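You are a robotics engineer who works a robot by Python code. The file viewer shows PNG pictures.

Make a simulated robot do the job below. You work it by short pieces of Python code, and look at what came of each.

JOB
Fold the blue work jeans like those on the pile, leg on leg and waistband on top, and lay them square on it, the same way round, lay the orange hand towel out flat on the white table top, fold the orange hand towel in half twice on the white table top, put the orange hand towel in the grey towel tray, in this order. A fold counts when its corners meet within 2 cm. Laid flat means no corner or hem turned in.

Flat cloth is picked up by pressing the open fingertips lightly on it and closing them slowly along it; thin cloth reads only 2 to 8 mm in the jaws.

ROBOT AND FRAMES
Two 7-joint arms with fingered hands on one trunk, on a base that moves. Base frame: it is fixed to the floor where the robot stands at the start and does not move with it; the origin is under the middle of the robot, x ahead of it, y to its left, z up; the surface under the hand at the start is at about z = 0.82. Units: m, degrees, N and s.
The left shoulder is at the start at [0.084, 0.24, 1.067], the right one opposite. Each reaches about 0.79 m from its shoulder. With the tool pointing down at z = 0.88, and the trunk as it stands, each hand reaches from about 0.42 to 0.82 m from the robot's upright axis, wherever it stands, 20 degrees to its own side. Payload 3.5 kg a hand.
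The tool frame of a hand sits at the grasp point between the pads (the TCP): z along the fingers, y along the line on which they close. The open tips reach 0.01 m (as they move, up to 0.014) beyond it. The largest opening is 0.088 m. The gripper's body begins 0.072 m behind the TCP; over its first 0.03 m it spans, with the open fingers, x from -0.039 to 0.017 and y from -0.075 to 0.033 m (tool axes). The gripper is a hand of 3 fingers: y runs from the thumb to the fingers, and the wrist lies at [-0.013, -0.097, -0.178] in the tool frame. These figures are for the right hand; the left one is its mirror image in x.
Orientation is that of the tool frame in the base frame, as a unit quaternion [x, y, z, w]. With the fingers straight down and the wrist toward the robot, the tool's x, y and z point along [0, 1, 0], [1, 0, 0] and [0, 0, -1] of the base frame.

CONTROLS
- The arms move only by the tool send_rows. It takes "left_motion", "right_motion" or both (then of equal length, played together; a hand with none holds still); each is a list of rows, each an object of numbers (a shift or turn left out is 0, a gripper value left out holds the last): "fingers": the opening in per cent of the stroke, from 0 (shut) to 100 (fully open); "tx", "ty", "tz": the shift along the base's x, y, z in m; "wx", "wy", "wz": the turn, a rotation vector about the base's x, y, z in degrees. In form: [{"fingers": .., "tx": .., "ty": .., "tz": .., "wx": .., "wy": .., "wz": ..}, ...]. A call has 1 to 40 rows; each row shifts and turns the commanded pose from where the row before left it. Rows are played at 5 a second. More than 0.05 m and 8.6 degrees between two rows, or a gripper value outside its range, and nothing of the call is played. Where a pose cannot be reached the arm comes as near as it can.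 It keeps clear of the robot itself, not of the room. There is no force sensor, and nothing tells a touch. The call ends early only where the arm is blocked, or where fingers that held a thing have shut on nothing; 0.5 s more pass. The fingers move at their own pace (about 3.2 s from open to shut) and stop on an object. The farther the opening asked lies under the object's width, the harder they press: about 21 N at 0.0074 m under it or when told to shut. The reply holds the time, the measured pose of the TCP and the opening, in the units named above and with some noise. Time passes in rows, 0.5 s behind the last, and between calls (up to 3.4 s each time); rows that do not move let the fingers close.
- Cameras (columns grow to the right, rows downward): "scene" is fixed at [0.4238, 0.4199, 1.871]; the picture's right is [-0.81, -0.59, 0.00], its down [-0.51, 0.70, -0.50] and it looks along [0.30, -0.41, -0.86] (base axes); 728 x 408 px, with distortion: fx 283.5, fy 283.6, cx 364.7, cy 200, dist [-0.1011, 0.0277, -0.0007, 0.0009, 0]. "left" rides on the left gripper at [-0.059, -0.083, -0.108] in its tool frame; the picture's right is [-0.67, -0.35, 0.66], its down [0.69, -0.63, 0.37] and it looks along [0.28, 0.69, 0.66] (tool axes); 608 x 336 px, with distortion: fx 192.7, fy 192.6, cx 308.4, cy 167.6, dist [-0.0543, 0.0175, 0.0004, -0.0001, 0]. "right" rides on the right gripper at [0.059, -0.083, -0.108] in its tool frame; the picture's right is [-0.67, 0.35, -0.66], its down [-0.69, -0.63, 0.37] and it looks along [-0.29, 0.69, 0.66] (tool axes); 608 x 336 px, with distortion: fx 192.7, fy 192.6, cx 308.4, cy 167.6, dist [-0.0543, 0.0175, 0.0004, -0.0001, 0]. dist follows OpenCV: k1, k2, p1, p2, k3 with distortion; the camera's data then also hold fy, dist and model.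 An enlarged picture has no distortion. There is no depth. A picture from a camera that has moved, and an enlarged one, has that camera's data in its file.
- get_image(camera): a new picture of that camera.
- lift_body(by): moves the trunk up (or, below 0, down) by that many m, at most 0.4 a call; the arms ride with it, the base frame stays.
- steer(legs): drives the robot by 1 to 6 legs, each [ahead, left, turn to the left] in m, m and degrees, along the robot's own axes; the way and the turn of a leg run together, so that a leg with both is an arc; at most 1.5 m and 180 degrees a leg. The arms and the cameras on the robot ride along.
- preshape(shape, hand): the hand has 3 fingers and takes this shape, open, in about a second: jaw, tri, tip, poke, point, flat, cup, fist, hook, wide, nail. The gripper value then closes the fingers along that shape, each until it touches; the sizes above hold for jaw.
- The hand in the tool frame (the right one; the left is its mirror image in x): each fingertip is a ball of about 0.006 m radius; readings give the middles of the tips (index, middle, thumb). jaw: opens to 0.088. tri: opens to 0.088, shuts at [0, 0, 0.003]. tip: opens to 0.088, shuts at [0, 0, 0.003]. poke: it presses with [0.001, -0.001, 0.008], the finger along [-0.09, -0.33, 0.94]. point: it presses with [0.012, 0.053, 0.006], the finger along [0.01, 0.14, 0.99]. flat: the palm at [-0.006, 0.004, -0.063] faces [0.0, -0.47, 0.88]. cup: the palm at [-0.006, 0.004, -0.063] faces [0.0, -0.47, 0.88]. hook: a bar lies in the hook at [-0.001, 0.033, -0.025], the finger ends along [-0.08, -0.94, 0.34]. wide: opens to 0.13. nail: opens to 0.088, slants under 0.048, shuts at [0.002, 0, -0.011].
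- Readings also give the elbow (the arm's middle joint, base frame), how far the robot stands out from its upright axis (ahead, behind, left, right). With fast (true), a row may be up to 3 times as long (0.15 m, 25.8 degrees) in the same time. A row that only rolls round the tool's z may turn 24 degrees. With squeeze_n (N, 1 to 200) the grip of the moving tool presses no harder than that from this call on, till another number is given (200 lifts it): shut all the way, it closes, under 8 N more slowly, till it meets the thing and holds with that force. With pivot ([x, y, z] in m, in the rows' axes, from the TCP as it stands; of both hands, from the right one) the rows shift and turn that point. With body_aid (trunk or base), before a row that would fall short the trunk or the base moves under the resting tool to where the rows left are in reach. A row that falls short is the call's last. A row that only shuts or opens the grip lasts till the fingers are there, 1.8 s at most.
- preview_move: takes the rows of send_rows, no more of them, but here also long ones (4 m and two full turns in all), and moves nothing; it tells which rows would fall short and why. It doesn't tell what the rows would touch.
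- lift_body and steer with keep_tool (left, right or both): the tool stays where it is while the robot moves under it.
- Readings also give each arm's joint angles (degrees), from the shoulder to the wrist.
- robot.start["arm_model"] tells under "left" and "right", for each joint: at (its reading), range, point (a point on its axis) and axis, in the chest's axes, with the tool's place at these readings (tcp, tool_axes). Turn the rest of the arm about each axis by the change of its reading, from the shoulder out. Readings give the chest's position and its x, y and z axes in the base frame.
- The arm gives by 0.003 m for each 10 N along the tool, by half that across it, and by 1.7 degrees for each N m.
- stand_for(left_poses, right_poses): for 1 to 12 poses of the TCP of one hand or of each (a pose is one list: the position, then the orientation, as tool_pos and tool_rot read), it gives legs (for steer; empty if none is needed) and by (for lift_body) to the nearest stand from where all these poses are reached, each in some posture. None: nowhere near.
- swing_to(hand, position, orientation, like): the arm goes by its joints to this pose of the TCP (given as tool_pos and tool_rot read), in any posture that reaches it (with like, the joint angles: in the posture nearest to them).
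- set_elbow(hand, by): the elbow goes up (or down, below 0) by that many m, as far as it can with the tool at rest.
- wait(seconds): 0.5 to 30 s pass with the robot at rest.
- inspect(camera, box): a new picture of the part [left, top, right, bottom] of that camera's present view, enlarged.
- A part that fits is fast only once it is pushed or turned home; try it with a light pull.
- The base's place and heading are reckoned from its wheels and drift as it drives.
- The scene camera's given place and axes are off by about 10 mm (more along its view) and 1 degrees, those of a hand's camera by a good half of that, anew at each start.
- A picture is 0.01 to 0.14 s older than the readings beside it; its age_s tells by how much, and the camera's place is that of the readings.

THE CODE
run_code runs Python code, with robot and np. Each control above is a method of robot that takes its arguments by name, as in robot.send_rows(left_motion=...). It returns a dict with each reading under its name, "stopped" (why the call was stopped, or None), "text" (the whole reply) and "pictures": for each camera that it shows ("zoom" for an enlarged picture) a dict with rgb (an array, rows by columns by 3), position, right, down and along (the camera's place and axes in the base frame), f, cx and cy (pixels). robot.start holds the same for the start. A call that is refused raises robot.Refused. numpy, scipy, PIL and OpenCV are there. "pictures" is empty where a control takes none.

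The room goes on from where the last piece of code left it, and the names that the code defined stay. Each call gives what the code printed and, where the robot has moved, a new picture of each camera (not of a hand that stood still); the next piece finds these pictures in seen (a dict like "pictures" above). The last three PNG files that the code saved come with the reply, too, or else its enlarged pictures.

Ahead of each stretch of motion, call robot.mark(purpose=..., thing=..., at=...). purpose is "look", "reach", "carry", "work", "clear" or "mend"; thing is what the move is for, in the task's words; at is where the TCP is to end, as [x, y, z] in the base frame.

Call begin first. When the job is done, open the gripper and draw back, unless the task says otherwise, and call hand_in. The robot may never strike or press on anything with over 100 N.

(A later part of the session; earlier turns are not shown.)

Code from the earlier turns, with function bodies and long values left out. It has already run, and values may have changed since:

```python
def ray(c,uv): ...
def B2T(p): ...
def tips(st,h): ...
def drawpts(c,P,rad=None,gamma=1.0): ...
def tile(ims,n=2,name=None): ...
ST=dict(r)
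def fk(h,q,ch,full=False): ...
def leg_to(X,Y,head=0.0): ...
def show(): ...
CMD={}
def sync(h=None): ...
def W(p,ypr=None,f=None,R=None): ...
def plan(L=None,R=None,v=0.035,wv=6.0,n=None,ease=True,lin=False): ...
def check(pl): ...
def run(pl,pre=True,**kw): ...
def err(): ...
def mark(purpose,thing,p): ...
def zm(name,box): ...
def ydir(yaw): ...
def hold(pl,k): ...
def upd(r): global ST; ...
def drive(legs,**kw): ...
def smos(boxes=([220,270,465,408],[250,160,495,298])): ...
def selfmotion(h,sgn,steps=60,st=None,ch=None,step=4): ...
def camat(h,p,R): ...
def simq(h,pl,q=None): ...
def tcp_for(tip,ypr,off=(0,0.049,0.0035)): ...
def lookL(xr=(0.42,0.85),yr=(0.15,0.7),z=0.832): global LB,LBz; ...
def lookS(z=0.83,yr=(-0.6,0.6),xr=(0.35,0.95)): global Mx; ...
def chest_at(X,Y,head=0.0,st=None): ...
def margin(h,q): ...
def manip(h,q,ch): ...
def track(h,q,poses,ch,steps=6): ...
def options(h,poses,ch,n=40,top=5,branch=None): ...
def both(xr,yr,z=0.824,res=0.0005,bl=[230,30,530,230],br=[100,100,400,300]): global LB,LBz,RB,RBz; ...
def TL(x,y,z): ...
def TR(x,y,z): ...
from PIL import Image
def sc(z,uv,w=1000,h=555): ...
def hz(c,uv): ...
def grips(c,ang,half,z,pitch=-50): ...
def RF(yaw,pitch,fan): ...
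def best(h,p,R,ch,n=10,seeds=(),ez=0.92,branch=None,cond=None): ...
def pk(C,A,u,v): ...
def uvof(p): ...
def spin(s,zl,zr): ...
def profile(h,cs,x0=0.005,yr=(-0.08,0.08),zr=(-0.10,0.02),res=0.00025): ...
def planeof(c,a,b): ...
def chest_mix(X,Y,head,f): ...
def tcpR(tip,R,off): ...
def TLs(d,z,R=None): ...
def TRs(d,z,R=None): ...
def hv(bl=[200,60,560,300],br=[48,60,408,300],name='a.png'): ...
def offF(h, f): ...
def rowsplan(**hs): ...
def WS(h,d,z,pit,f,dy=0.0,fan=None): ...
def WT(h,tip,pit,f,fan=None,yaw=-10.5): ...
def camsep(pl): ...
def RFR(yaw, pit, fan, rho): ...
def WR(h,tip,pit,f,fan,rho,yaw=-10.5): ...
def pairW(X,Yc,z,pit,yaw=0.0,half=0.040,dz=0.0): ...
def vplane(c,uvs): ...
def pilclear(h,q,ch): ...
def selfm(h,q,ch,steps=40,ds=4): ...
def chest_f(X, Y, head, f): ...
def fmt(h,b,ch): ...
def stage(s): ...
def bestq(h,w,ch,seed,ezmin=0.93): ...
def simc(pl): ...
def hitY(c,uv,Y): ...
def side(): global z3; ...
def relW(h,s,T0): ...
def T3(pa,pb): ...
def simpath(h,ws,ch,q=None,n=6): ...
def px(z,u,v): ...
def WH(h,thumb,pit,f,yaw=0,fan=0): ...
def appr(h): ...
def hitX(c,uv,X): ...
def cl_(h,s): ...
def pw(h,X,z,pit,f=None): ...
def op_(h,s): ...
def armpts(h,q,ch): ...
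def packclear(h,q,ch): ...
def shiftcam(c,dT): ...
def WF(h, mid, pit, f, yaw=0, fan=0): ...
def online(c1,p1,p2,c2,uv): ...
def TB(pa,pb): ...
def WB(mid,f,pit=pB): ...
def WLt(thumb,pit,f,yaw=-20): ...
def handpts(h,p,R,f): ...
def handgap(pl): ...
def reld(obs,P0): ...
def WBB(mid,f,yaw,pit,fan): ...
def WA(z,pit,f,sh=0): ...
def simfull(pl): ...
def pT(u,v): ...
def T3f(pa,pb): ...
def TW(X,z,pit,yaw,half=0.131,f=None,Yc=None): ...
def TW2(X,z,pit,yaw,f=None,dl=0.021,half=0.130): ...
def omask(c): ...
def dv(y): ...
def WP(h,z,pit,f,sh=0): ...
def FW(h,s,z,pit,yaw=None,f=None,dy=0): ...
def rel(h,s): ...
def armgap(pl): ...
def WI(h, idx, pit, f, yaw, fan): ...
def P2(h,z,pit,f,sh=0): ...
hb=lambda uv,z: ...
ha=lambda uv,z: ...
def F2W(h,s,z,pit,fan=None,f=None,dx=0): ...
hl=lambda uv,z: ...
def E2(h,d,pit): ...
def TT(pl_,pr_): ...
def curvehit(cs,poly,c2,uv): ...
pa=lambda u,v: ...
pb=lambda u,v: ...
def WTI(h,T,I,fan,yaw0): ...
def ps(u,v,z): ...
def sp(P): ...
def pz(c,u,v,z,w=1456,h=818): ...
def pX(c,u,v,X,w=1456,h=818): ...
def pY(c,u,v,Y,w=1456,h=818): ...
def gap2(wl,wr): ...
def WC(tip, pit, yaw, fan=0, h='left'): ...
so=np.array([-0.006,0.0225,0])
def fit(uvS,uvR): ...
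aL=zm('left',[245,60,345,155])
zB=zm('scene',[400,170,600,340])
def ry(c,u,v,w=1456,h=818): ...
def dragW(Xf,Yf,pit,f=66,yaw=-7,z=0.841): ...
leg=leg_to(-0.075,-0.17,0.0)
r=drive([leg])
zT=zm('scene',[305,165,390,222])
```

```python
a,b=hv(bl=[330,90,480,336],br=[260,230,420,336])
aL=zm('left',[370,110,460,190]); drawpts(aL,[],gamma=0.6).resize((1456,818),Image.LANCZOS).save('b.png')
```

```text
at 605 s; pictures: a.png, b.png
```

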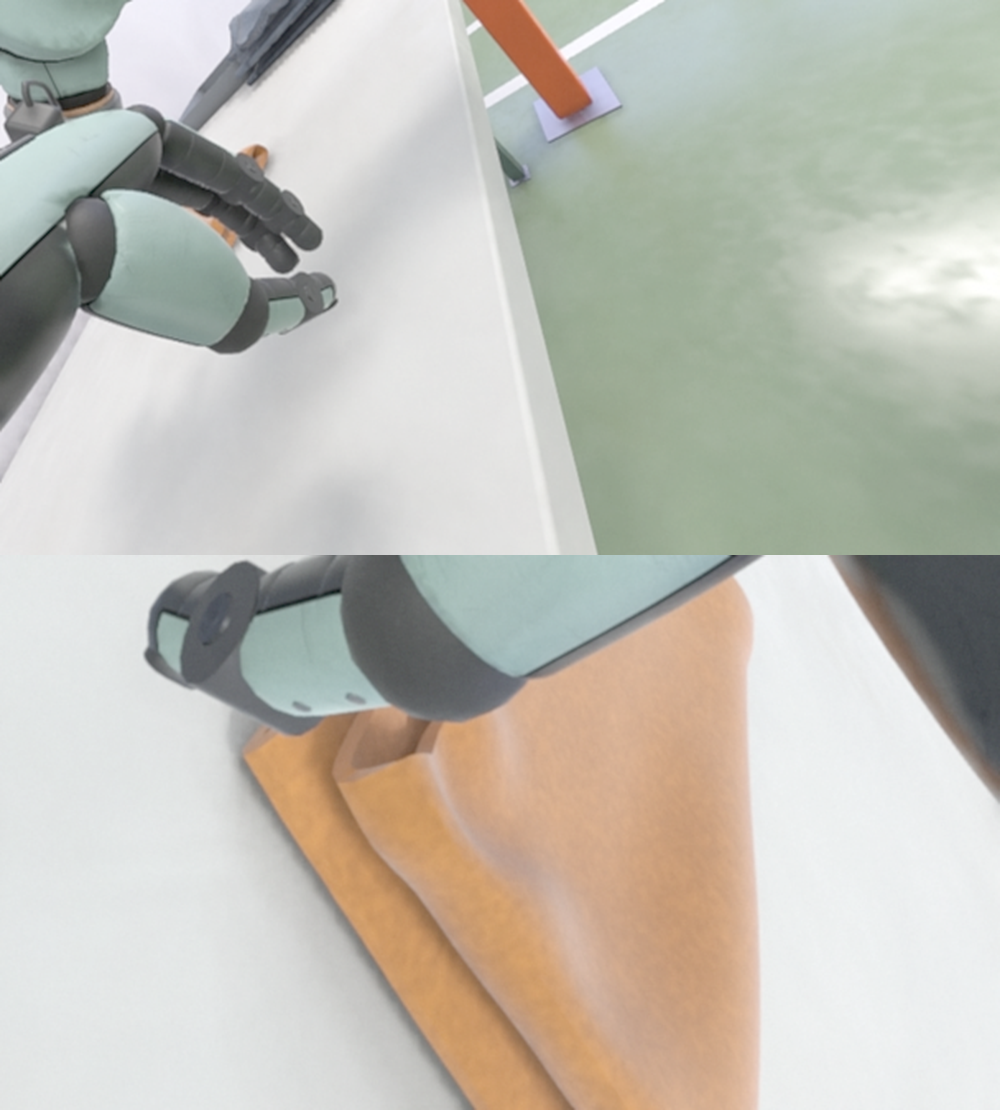

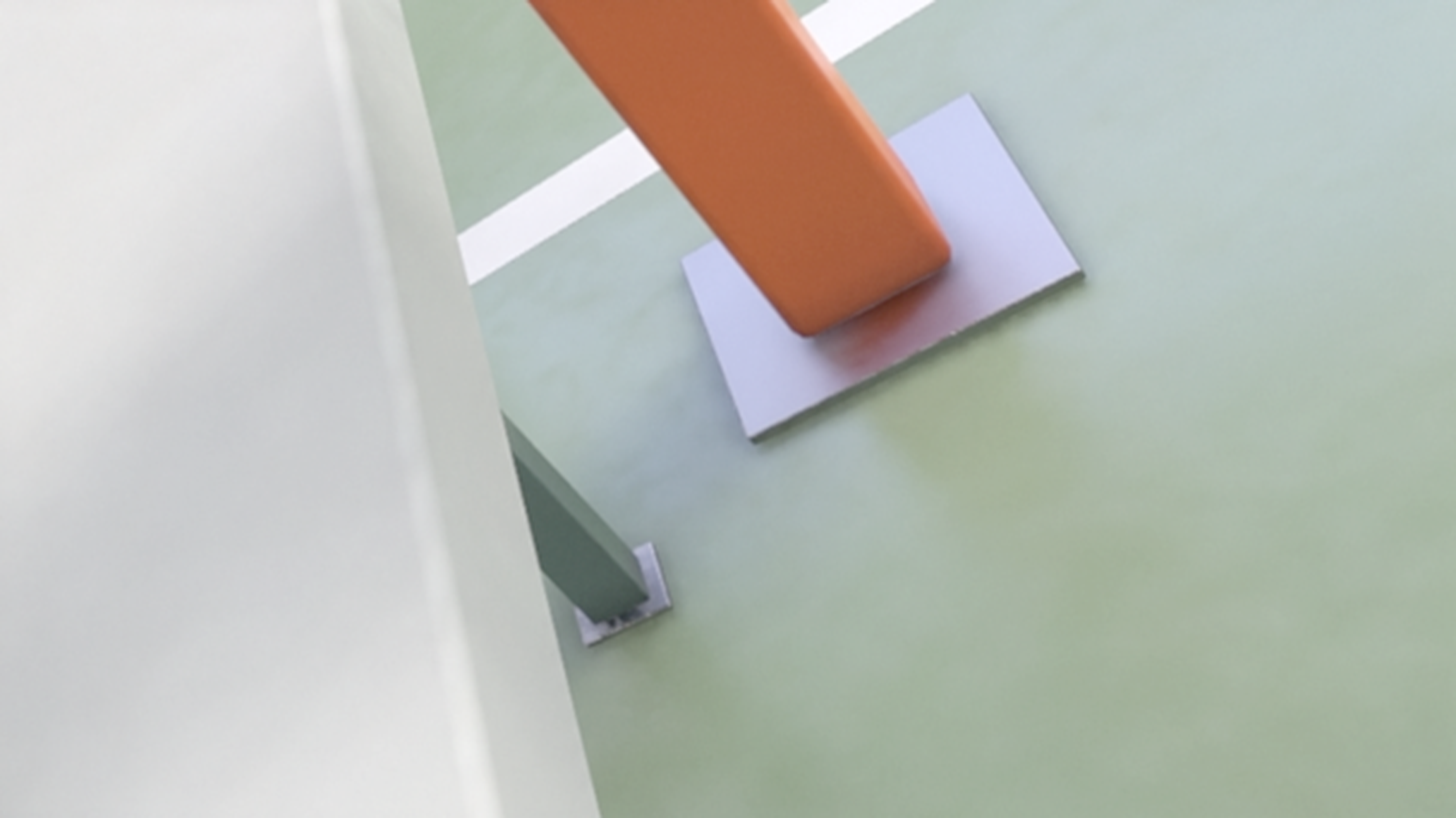

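```python
print('cam',B2T(a['position']).round(3))
E=[ha(uv,0.8165) for uv in [(549,550),(520,380),(492,205),(462,60)]]; print('edge',E)
print('edge2',pz(aL,485,815,0.8165),pz(aL,330,5,0.8165))
print('under edge',pX(a,596,552,E[0][0],1000,555),pX(a,512,205,E[2][0],1000,555))
print('leg foot',pz(aL,590,645,0.0),pz(aL,672,606,0.0),pz(aL,652,543,0.0),'pillar plate',pz(aL,752,443,0),pz(aL,1085,277,0),'pillar',pz(aL,808,337,0.01),pz(aL,950,260,0.01))
print('bot corner',hb((243,757),0.823),'crease',hb((350,925),0.823),hb((470,1108),0.823))
print('flip',hb((338,780),0.841),'top crease',hb((470,970),0.836),hb((575,1108),0.836))
print('spine',hb((750,620),0.835),hb((752,850),0.835),hb((760,1100),0.835))
print('scene: spine near',np.array(ps(1187,375,0.835))+so,'spine far',np.array(ps(468,78,0.84))+so,'mid bot crease',np.array(ps(1105,580,0.823))+so)
```

```text
cam [ 0.317 -0.038  0.971]
edge [[0.3899, -0.0526, 0.8165], [0.3902, -0.0979, 0.8165], [0.3899, -0.1785, 0.8165], [0.3942, -0.3153, 0.8165]]
edge2 [ 0.3925 -0.1681  0.8165] [ 0.3979 -0.3379  0.8165]
under edge [ 0.3899 -0.0567  0.7847] [ 0.3899 -0.1941  0.7936]
leg foot [ 0.7026 -0.96    0.    ] [ 0.6465 -0.9625  0.    ] [ 0.6487 -1.0212  0.    ] pillar plate [ 0.5725 -1.0658  0.    ] [ 0.3742 -1.0706  0.    ] pillar [ 0.5186 -1.1221  0.01  ] [ 0.4299 -1.1265  0.01  ]
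bot corner [0.6583, -0.239, 0.823] crease [0.6534, -0.2791, 0.823] [0.6488, -0.3226, 0.823]
flip [0.6579, -0.251, 0.841] top crease [0.6591, -0.3019, 0.836] [0.6586, -0.339, 0.836]
spine [0.9131, -0.426, 0.835] [0.7867, -0.4162, 0.835] [0.7098, -0.4129, 0.835]
scene: spine near [ 0.6407 -0.3793  0.835 ] spine far [ 0.8842 -0.4236  0.84  ] mid bot crease [ 0.6485 -0.3105  0.823 ]
at 605 s; pictures: none, as the robot has not moved
```

```python
PF=np.array([0.698,-0.321]); YAW=-8
Rw=[dragW(0.688,-0.28,10,62,0,0.898),dragW(*PF,6,66,YAW,0.868),dragW(*PF,5,66,YAW,0.848)]
Lw=[W([0.405,0.0,0.96],R=RF(-42,22,0),f=20),W([0.385,0.09,0.995],R=RF(-25,25,0),f=28),W([0.38,0.11,1.0],R=RF(-20,25,0),f=30)]
pl=plan(L=Lw,R=Rw,v=0.035,wv=6); print(len(pl['left']['rows']),check(pl),min(armgap(pl))); simfull(pl)
```

```text
10 ['every row is in reach'] 0.066
left maxerr 0.0001 minmargin 6 maxdq 12 tabl 0.19 pack 0.744
     [67, 62, -65, 111, 87, -31, 5] [0.21, 0.27, 1.08]
     [63, 71, -61, 120, 74, -31, 24] [0.17, 0.31, 1.1]
     [56, 82, -52, 128, 64, -33, 43] [0.13, 0.34, 1.12]
     [46, 95, -43, 134, 53, -31, 60] [0.07, 0.36, 1.16]
     [34, 107, -34, 137, 38, -29, 81] [0.03, 0.36, 1.21]
     [33, 109, -34, 138, 36, -29, 86] [0.03, 0.35, 1.22]
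right maxerr 0.0001 minmargin 39 maxdq 4 tabl 0.158 pack 0.362
     [72, 16, -37, 57, 41, -65, 50] [0.28, -0.41, 1.01]
     [71, 19, -35, 58, 42, -69, 54] [0.28, -0.42, 1.01]
     [71, 21, -34, 56, 41, -73, 58] [0.28, -0.43, 1.02]
     [72, 21, -33, 50, 41, -73, 59] [0.28, -0.43, 1.02]
     [73, 19, -33, 43, 40, -70, 60] [0.28, -0.42, 1.03]
     [74, 18, -34, 41, 40, -68, 59] [0.28, -0.41, 1.02]
at 605 s; pictures: scene
```

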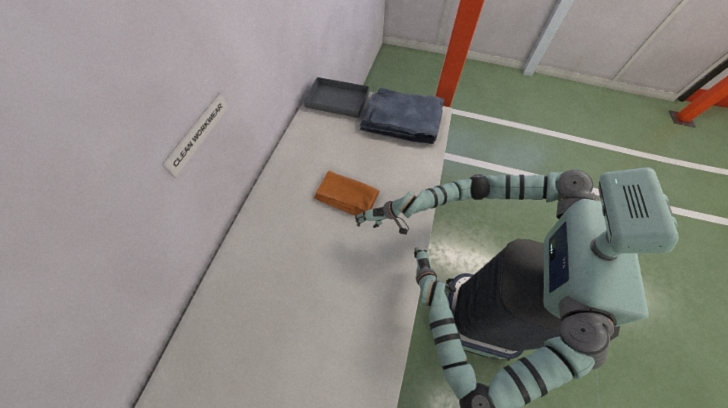

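```python
Lw=[W([0.43,-0.04,0.925],R=RF(-52,24,0),f=20),W([0.44,0.04,0.945],R=RF(-40,29,0),f=28),W([0.44,0.06,0.95],R=RF(-36,30,0),f=30)]
pl=plan(L=Lw,R=Rw,v=0.03,wv=6); print(len(pl['left']['rows']),check(pl),min(armgap(pl))); simfull(pl)
mark('reach','orange hand towel',B2T(Rw[-1]['p'])); r=run(pl); show(); print(B2T(tips(ST,'right')).round(4))
b=zm('right',[190,100,420,336]); drawpts(b,[],gamma=0.6).resize((1456,818),Image.LANCZOS).save('b.png')
```

```text
9 ['every row is in reach'] 0.066
left maxerr 0.0001 minmargin 23 maxdq 6 tabl 0.186 pack 0.741
     [66, 61, -65, 110, 89, -30, 2] [0.21, 0.27, 1.07]
     [65, 64, -64, 112, 85, -29, 7] [0.2, 0.28, 1.08]
     [63, 68, -62, 114, 80, -27, 12] [0.18, 0.3, 1.08]
     [60, 71, -60, 116, 76, -26, 17] [0.17, 0.31, 1.09]
     [57, 75, -57, 118, 71, -24, 22] [0.15, 0.32, 1.09]
     [53, 78, -53, 119, 67, -22, 26] [0.13, 0.33, 1.1]
     [48, 82, -49, 119, 63, -19, 30] [0.11, 0.34, 1.1]
     [42, 84, -43, 120, 58, -19, 35] [0.1, 0.35, 1.1]
     [39, 84, -40, 121, 55, -20, 38] [0.09, 0.35, 1.1]
     [39, 84, -40, 121, 55, -20, 38] [0.09, 0.35, 1.1]
right maxerr 0.0002 minmargin 39 maxdq 4 tabl 0.158 pack 0.364
     [72, 17, -37, 57, 41, -65, 50] [0.28, -0.41, 1.01]
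     [72, 18, -36, 58, 41, -67, 52] [0.28, -0.42, 1.01]
     [71, 20, -35, 58, 42, -70, 55] [0.28, -0.43, 1.02]
     [71, 21, -34, 56, 41, -72, 57] [0.28, -0.43, 1.02]
     [72, 21, -33, 54, 41, -73, 59] [0.28, -0.43, 1.02]
     [72, 21, -33, 51, 41, -73, 59] [0.28, -0.43, 1.02]
     [73, 20, -33, 47, 41, -72, 60] [0.28, -0.43, 1.03]
     [73, 19, -33, 43, 40, -70, 60] [0.28, -0.42, 1.03]
     [74, 18, -34, 41, 40, -68, 59] [0.28, -0.41, 1.02]
     [74, 18, -34, 41, 40, -68, 59] [0.28, -0.41, 1.02]
t 607.3 base (array([-0.0782, -0.1724]), np.float64(0.1)) chest z 1.1296
left [0.4396 0.0604 0.9504] ypr [-36.1  30.1  -0.1] gap 0.0258 q [38, 84, -39, 122, 55, -20, 39] elb [0.09 0.35 1.1 ] 
    tips [[-0.005, 0.0196, 0.0039], [0.0092, 0.0186, 0.0023], [-0.0003, -0.0189, 0.0016]]
right [ 0.6637 -0.3145  0.8476] ypr [-8.1  5.   0. ] gap 0.0583 q [72, 19, -32, 43, 39, -70, 59] elb [ 0.28 -0.42  1.02] 
    tips [[0.0048, 0.0351, 0.0037], [-0.0094, 0.0336, 0.0027], [0.0003, -0.0351, 0.0035]]
[[ 0.6993 -0.3147  0.847 ]
 [ 0.6958 -0.3286  0.8478]
 [ 0.6294 -0.3093  0.8411]]
at 607 s; pictures: scene, right, left, b.png
```

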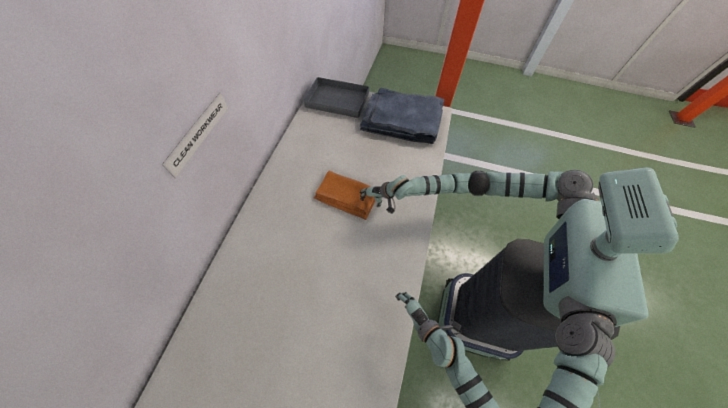

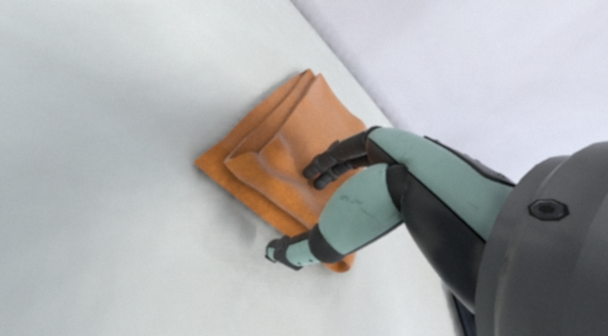

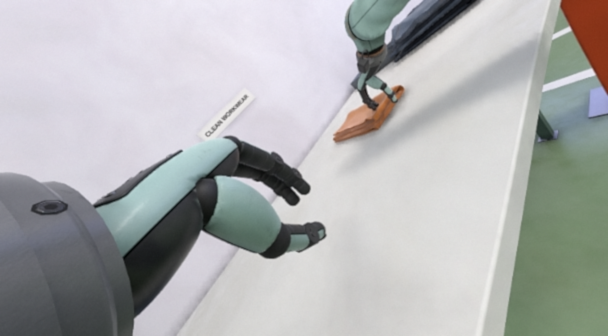

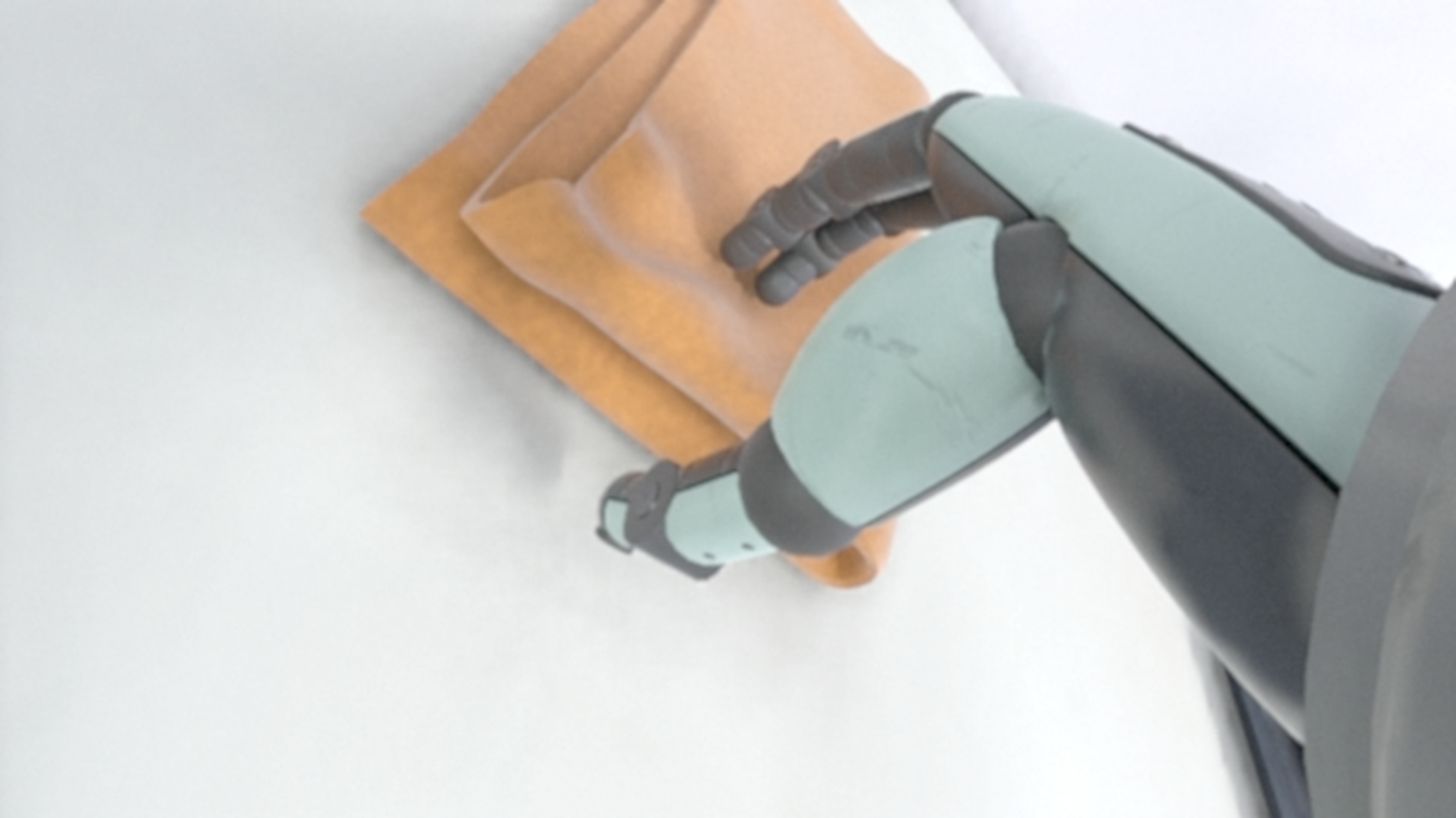

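```python
print('bot corner',pz(b,362,213,0.823),'crease',pz(b,660,458,0.823),'spine',pz(b,860,588,0.826),'top crease',pz(b,740,437,0.836))
err()
w=dragW(*PF,5,66,YAW,0.8385)
mark('carry','orange hand towel',[0.38,-0.277,0.83])
r=run(hold(plan(R=[w],v=0.004),1)); err(); print(B2T(tips(ST,'right')).round(4))
```

```text
bot corner [ 0.6588 -0.2383  0.823 ] crease [ 0.6491 -0.3217  0.823 ] spine [ 0.6469 -0.3941  0.826 ] top crease [ 0.6577 -0.334   0.836 ]
left meas-cmd mm [-0.4  0.4  0.4]
right meas-cmd mm [ 0.  -0.4  0. ]
left meas-cmd mm [-0.5  0.1  0.4]
right meas-cmd mm [0.2 0.2 1. ]
[[ 0.6992 -0.3124  0.8397]
 [ 0.6975 -0.3276  0.8394]
 [ 0.6297 -0.3088  0.8324]]
at 609 s; pictures: scene, right
```

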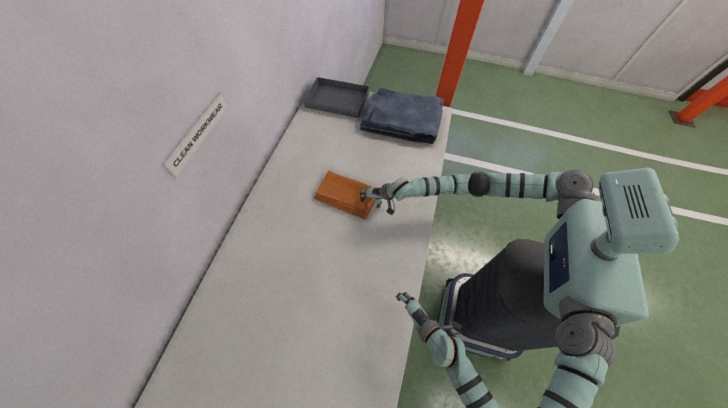

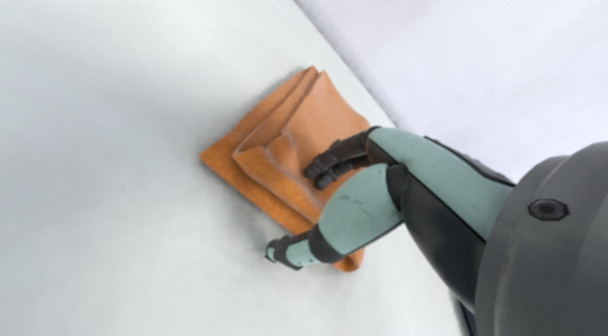

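```python
ref=zm('right',[180,50,400,290])
DD=np.array([-np.cos(np.radians(7.7)),np.sin(np.radians(7.7))])
P1=PF+DD*0.08
pl=plan(R=[dragW(*P1,5,66,YAW,0.8380)],v=0.012); print(len(pl['right']['rows']))
r=run(pl); err(); print(B2T(tips(ST,'right')).round(4))
now=zm('right',[180,50,400,290])
tile([drawpts(z,[],gamma=0.6).resize((1000,555),Image.LANCZOS) for z in (ref,now)],1,'a.png')
```

```text
9
left meas-cmd mm [-0.4  0.1  0.4]
right meas-cmd mm [0.2 0.4 0.8]
[[ 0.6194 -0.3027  0.8386]
 [ 0.6182 -0.3167  0.8388]
 [ 0.5494 -0.2981  0.8319]]
at 611 s; pictures: scene, right, a.png
```

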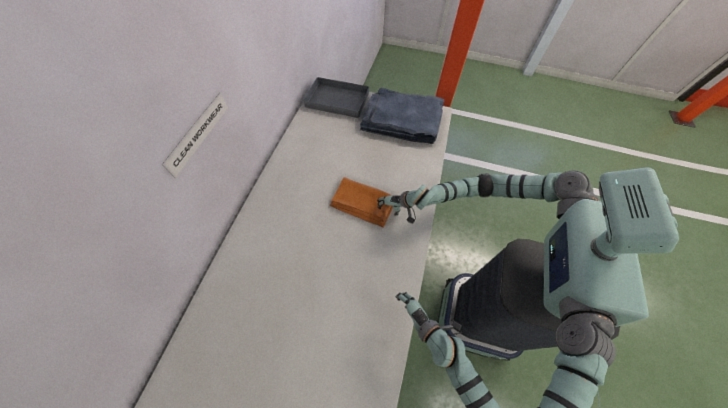

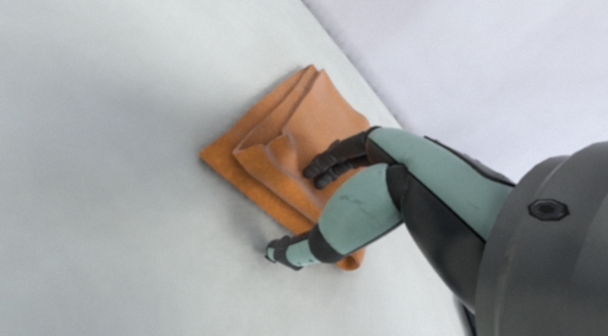

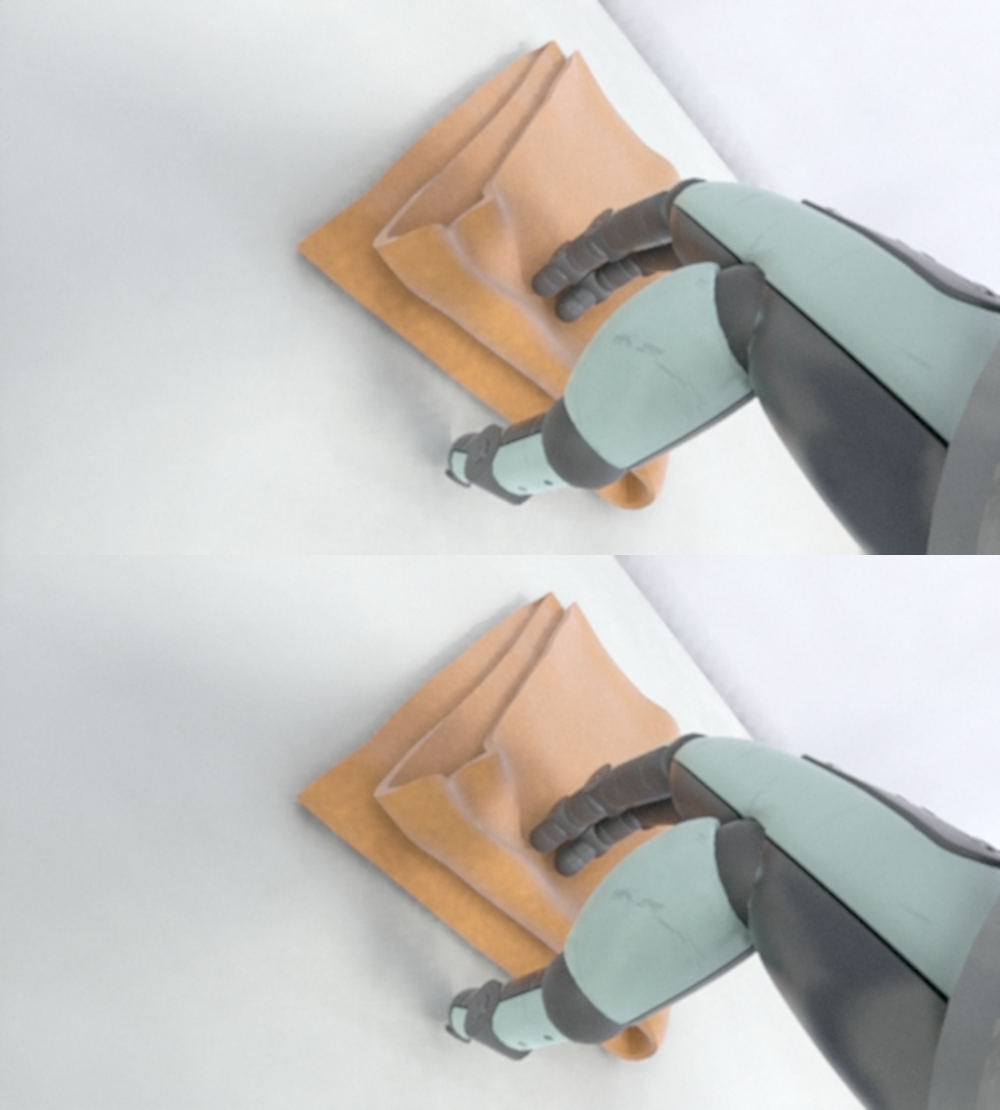

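```python
P2=PF+DD*((PF[0]-0.437)/-DD[0])
pl=plan(R=[dragW(*P2,7,66,YAW,0.8372)],v=0.018); print(len(pl['right']['rows']),P2); simfull(pl)
r=run(pl); err(); show(); print(B2T(tips(ST,'right')).round(4))
a,b=hv(bl=[400,0,608,200],br=[150,50,400,336])
```

```text
13 [ 0.437      -0.28571142]
right maxerr 0.0001 minmargin 25 maxdq 5 tabl 0.145 pack 0.351
     [57, 23, -32, 76, 39, -90, 75] [0.24, -0.47, 0.95]
     [52, 23, -31, 85, 39, -96, 78] [0.22, -0.47, 0.94]
     [48, 23, -31, 94, 39, -102, 82] [0.2, -0.48, 0.92]
     [43, 23, -31, 102, 39, -108, 86] [0.19, -0.48, 0.9]
     [39, 22, -32, 109, 39, -113, 89] [0.17, -0.48, 0.89]
     [35, 21, -33, 116, 38, -119, 92] [0.15, -0.48, 0.88]
     [33, 20, -33, 119, 37, -121, 93] [0.13, -0.48, 0.87]
     [33, 20, -33, 119, 37, -121, 93] [0.13, -0.48, 0.87]
left meas-cmd mm [-0.5 -0.1  0.5]
right meas-cmd mm [-0.3  0.2  2. ]
t 614.1 base (array([-0.0782, -0.1724]), np.float64(0.1)) chest z 1.1295
left [0.4395 0.0599 0.9505] ypr [-36.1  30.1  -0.1] gap 0.0258 q [38, 84, -39, 121, 55, -20, 38] elb [0.09 0.35 1.1 ] 
    tips [[-0.005, 0.0196, 0.0039], [0.0092, 0.0186, 0.0023], [-0.0003, -0.0189, 0.0016]]
right [ 0.4024 -0.2787  0.8375] ypr [-8.1  7.4  0.2] gap 0.0595 q [32, 21, -34, 120, 37, -122, 94] elb [ 0.13 -0.48  0.87] 
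    tips [[0.0047, 0.0349, 0.0032], [-0.0091, 0.0355, 0.0048], [-0.0001, -0.036, 0.0031]]
[[ 0.4378 -0.279   0.8388]
 [ 0.4366 -0.2927  0.8373]
 [ 0.3675 -0.2738  0.8298]]
at 614 s; pictures: scene, right, a.png
```

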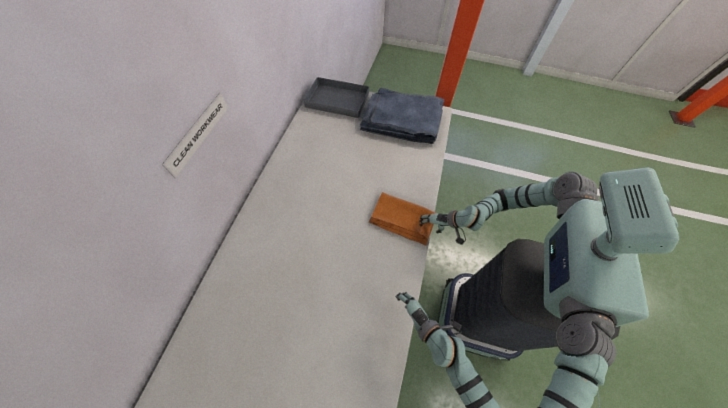

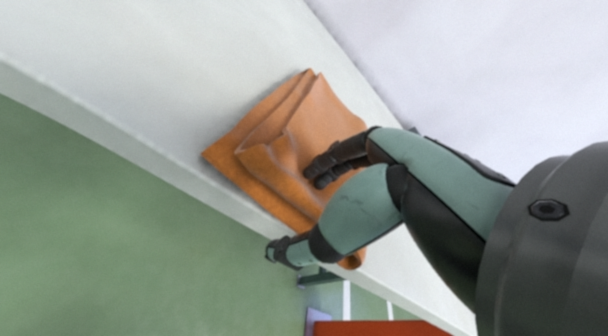

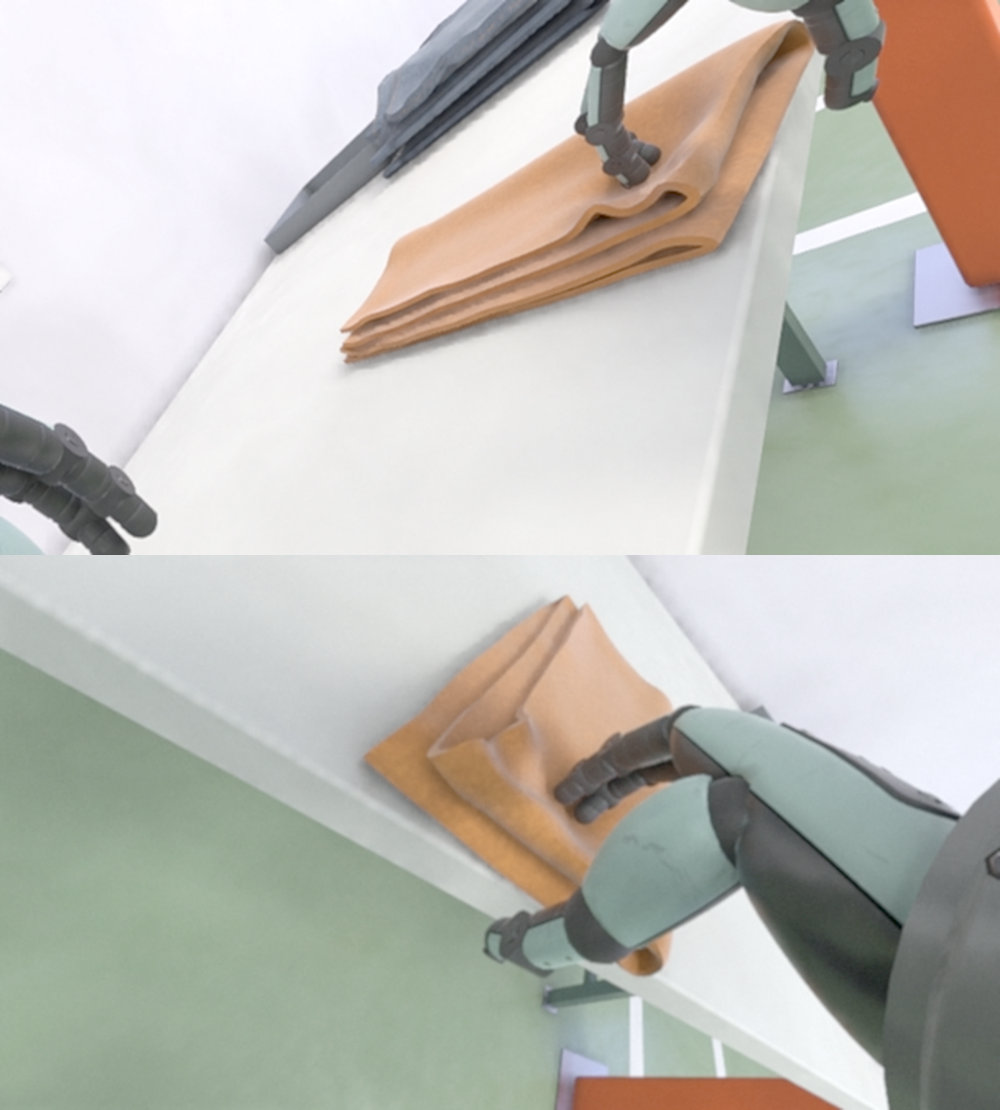

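```python
print('edge',[hb(uv,0.8165) for uv in [(100,640),(250,728),(380,803),(720,1027)]],'left',[ha(uv,0.8165) for uv in [(703,545),(735,370),(765,210)]])
print('bot corner',T3((720,245),(363,758)),'crease',hb((545,905),0.823))
XE=0.3925
def dW(Xf,pit,f,z): 
    Yf=P2[1]+(P2[0]-Xf)*np.tan(np.radians(7.7)); return dragW(Xf,Yf,pit,f,YAW,z)
ws=[dW(0.425,14,66,0.8377),dW(0.410,30,66,0.8380),dW(0.400,45,66,0.8382),dW(0.398,54,66,0.8382)]
pl=plan(R=ws,v=0.012,wv=5); print(len(pl['right']['rows']),check(pl)); simfull(pl)
for k in range(len(pl['right']['p'])):
    P,rr=handpts('right',pl['right']['p'][k],pl['right']['R'][k],66); P=B2T(P); print(k,'thumb',P[6].round(3),P[7].round(3),'wrist',P[10].round(3))
```

```text
edge [[0.3873, -0.1383, 0.8165], [0.3894, -0.174, 0.8165], [0.3923, -0.2159, 0.8165], [0.3917, -0.4399, 0.8165]] left [[0.3869, -0.0491, 0.8165], [0.3902, -0.1287, 0.8165], [0.394, -0.2297, 0.8165]]
bot corner (array([ 0.4007, -0.2026,  0.8233]), array([0.0016, 0.0016])) crease [0.3905, -0.291, 0.823]
12 ['every row is in reach']
right maxerr 0.0 minmargin 20 maxdq 8 tabl 0.164 pack 0.416
     [32, 21, -35, 120, 35, -120, 94] [0.13, -0.49, 0.87]
     [30, 25, -42, 123, 23, -114, 97] [0.12, -0.51, 0.87]
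     [28, 29, -50, 124, 8, -108, 102] [0.11, -0.52, 0.87]
     [28, 31, -58, 123, -6, -104, 108] [0.1, -0.53, 0.87]
     [27, 32, -63, 119, -20, -103, 115] [0.1, -0.54, 0.87]
     [27, 32, -67, 114, -30, -102, 122] [0.1, -0.53, 0.87]
     [27, 32, -68, 112, -32, -102, 123] [0.1, -0.53, 0.87]
0 thumb [ 0.365 -0.274  0.829] [ 0.353 -0.275  0.853] wrist [ 0.276 -0.274  0.996]
1 thumb [ 0.36  -0.273  0.826] [ 0.346 -0.274  0.848] wrist [ 0.262 -0.272  0.987]
2 thumb [ 0.355 -0.272  0.82 ] [ 0.34  -0.273  0.842] wrist [ 0.244 -0.27   0.973]
3 thumb [ 0.352 -0.272  0.815] [ 0.335 -0.272  0.835] wrist [ 0.229 -0.268  0.959]
4 thumb [ 0.35  -0.272  0.81 ] [ 0.332 -0.272  0.829] wrist [ 0.216 -0.266  0.943]
5 thumb [ 0.349 -0.271  0.805] [ 0.329 -0.272  0.822] wrist [ 0.205 -0.264  0.927]
6 thumb [ 0.348 -0.271  0.8  ] [ 0.327 -0.271  0.816] wrist [ 0.195 -0.263  0.91 ]
7 thumb [ 0.348 -0.271  0.795] [ 0.326 -0.271  0.809] wrist [ 0.187 -0.262  0.893]
8 thumb [ 0.349 -0.272  0.791] [ 0.326 -0.271  0.803] wrist [ 0.18  -0.261  0.875]
9 thumb [ 0.352 -0.272  0.787] [ 0.327 -0.271  0.797] wrist [ 0.177 -0.26   0.857]
10 thumb [ 0.354 -0.272  0.784] [ 0.329 -0.272  0.793] wrist [ 0.175 -0.26   0.844]
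11 thumb [ 0.355 -0.272  0.783] [ 0.33  -0.272  0.791] wrist [ 0.175 -0.26   0.838]
at 614 s; pictures: scene
```

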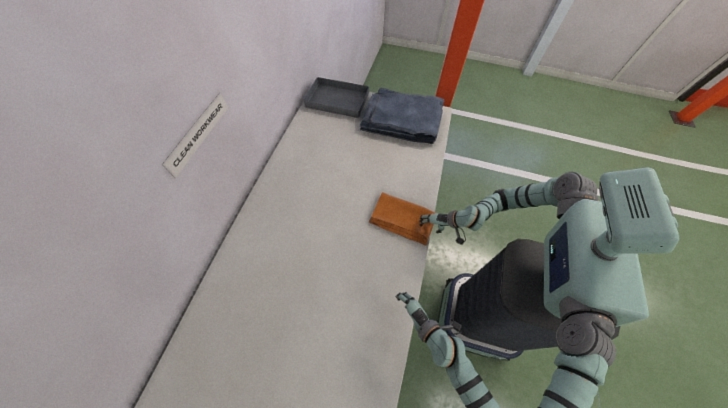

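```python
ws=[dW(0.425,14,68,0.8377),dW(0.410,31,68,0.8378),dW(0.399,48,68,0.8378),dW(0.3965,58,68,0.8378)]
pl=plan(R=ws,v=0.012,wv=5); c=check(pl); print(len(pl['right']['rows']),c)
r=run(pl); err(); show(); print(B2T(tips(ST,'right')).round(4))
a,b=hv(bl=[490,10,608,120],br=[190,100,400,300])
```

```text
13 ['every row is in reach']
left meas-cmd mm [-0.3 -0.   0.3]
right meas-cmd mm [-1.2 -0.2  0.8]
t 617.1 base (array([-0.0782, -0.1724]), np.float64(0.1)) chest z 1.1293
left [0.4397 0.06   0.9503] ypr [-36.1  30.1  -0.1] gap 0.0258 q [38, 84, -39, 121, 55, -20, 38] elb [0.09 0.35 1.1 ] 
    tips [[-0.005, 0.0196, 0.0039], [0.0092, 0.0186, 0.0023], [-0.0003, -0.0189, 0.0016]]
right [ 0.3747 -0.2755  0.8097] ypr [-8.3 58.3 -0.1] gap 0.0597 q [27, 31, -70, 110, -37, -104, 127] elb [ 0.09 -0.53  0.87] 
    tips [[0.0051, 0.036, 0.0033], [-0.009, 0.036, 0.0024], [-0.0001, -0.036, 0.0031]]
[[ 0.397  -0.2736  0.8386]
 [ 0.3942 -0.2874  0.8391]
 [ 0.3586 -0.2733  0.7775]]
at 617 s; pictures: scene, right, a.png
```

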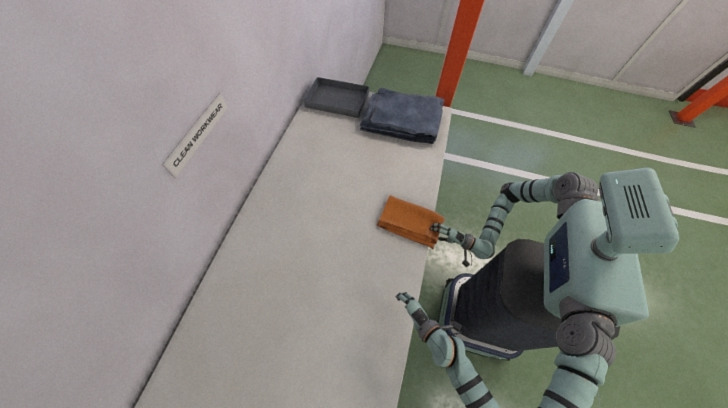

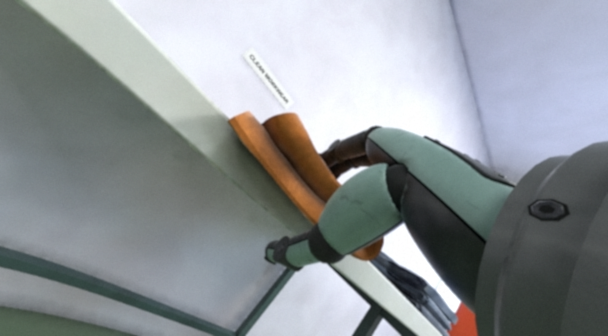

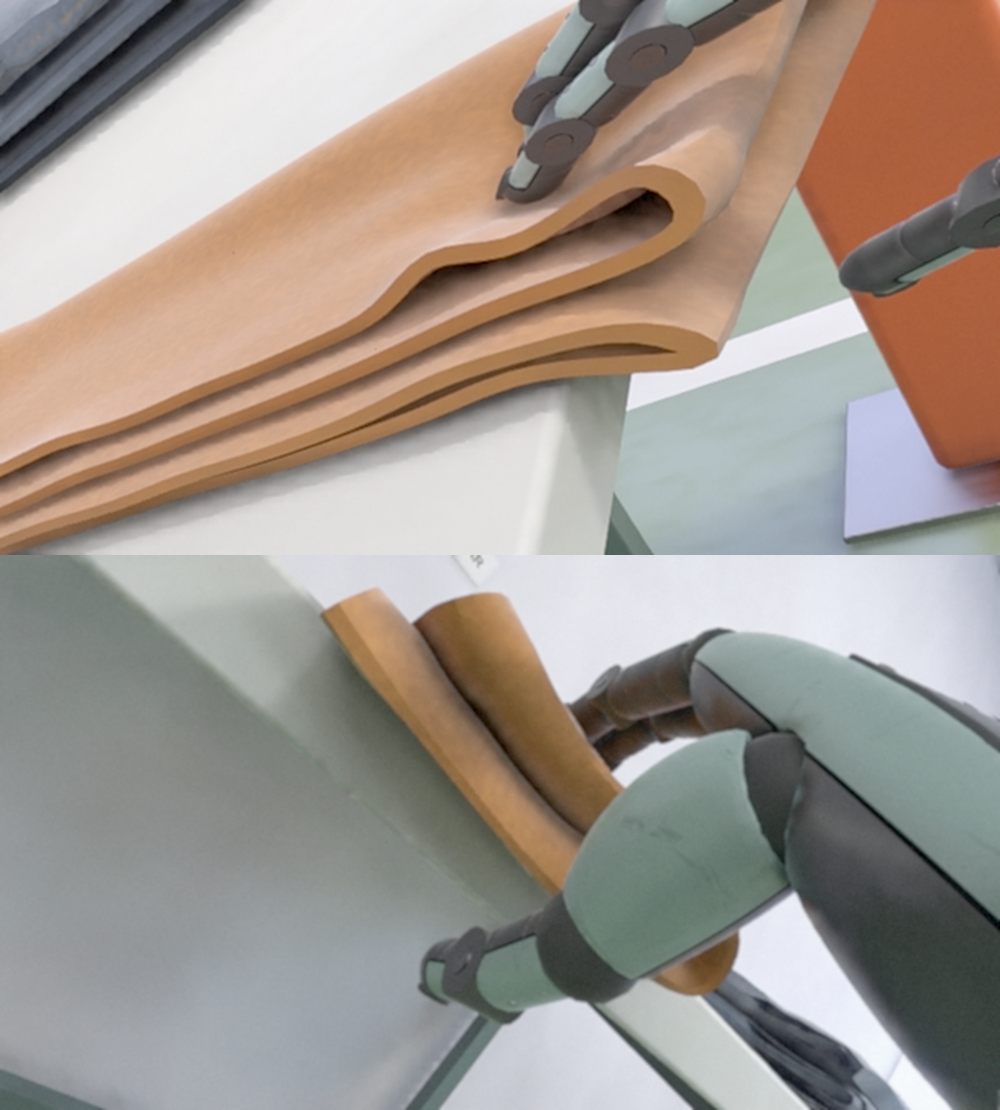

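```python
print('bot corner',T3((718,353),(325,613)),'flip',T3((700,195),(450,600)))
for Y in (-0.265,-0.275): print('crease',pY(b,545,872-555,Y,1000,555))
zE=zm('scene',[400,195,470,255]); drawpts(zE,[],gamma=0.6).resize((1456,818),Image.LANCZOS).save('b.png')
print('thumb',B2T(tips(ST,'right'))[2])
```

```text
bot corner (array([ 0.3704, -0.1991,  0.8157]), array([0.001, 0.001])) flip (array([ 0.3681, -0.2161,  0.8409]), array([0.0033, 0.0033]))
crease [ 0.3414 -0.265   0.8056]
crease [ 0.3559 -0.275   0.807 ]
thumb [ 0.3585539  -0.27332727  0.77745312]
at 617 s; pictures: b.png
```

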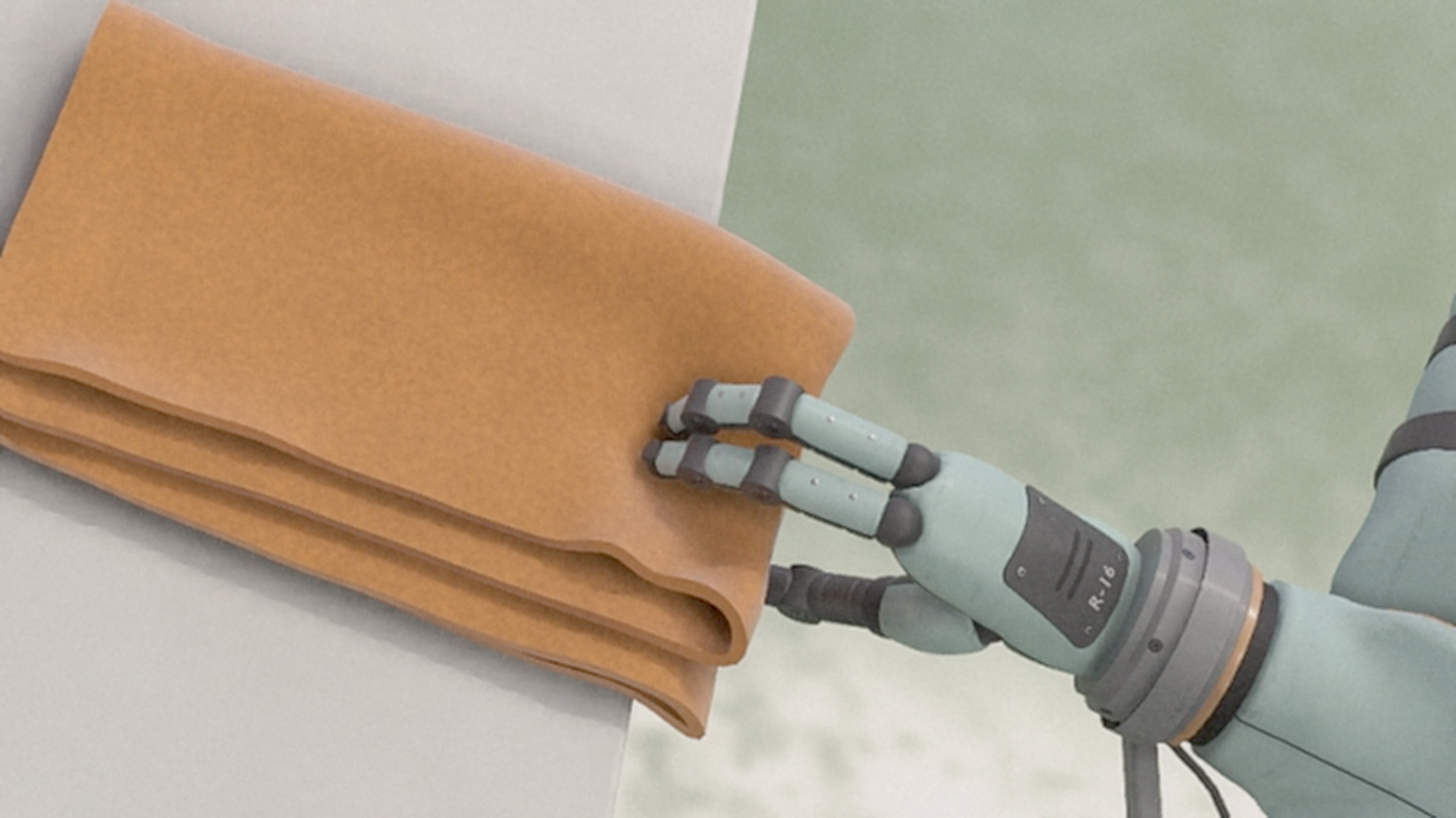

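```python
Yf=P2[1]+(P2[0]-0.3965)*np.tan(np.radians(7.7))
seq=[(62,59.5,0,0),(56,61,0,0),(50,62.5,0,0),(44,64,0,0),(38,65,0,0),(32,65.5,0,0.0003),(27,65.5,-0.001,0.0008),(22,64.5,-0.002,0.0015),(17,63,-0.003,0.0025)]
ws=[WF('right',[0.3970+dx,Yf,0.8380+dz],pit,f,YAW,0) for f,pit,dx,dz in seq]
for f in (11,5,0,0,0): 
    w=dict(ws[-1]); w['f']=f; ws.append(w)
pl=rowsplan(right=ws); print(check(pl))
for k,w in enumerate(ws[:9]): print(B2T(w['p']+w['R']@[0,-0.007-0.043*w['f']/100,0.003]).round(4),end=' ')
r=run(pl,squeeze_n=14); err(); show(); print(B2T(tips(ST,'right')).round(4))
a,b=hv(bl=[490,10,608,120],br=[190,100,400,300])
```

```text
['every row is in reach']
[ 0.3641 -0.2736  0.7803] [ 0.3681 -0.2741  0.784 ] [ 0.3719 -0.2747  0.7878] [ 0.3754 -0.2752  0.7918] [ 0.3784 -0.2756  0.7961] [ 0.3809 -0.2759  0.801 ] [ 0.3816 -0.2762  0.8054] [ 0.3819 -0.2764  0.8103] [ 0.3821 -0.2765  0.8155] left meas-cmd mm [-0.6  0.1  0.4]
right meas-cmd mm [-1.  -0.2  1.2]
t 620.7 base (array([-0.0782, -0.1724]), np.float64(0.1)) chest z 1.1294
left [0.4394 0.0601 0.9504] ypr [-36.1  30.1  -0.1] gap 0.0258 q [38, 84, -39, 121, 55, -20, 38] elb [0.09 0.35 1.1 ] 
    tips [[-0.005, 0.0196, 0.0039], [0.0092, 0.0186, 0.0023], [-0.0003, -0.0189, 0.0016]]
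right [ 0.3849 -0.2773  0.8308] ypr [-8.3 63.6 -0. ] gap 0.011 q [28, 32, -69, 110, -41, -104, 128] elb [ 0.1  -0.53  0.87] 
    tips [[0.0048, 0.0112, 0.0026], [-0.0084, 0.011, 0.0032], [0.0008, -0.0099, 0.0016]]
[[ 0.3929 -0.2736  0.8397]
 [ 0.3914 -0.2867  0.8392]
 [ 0.3821 -0.2761  0.8212]]
at 621 s; pictures: scene, right, a.png
```

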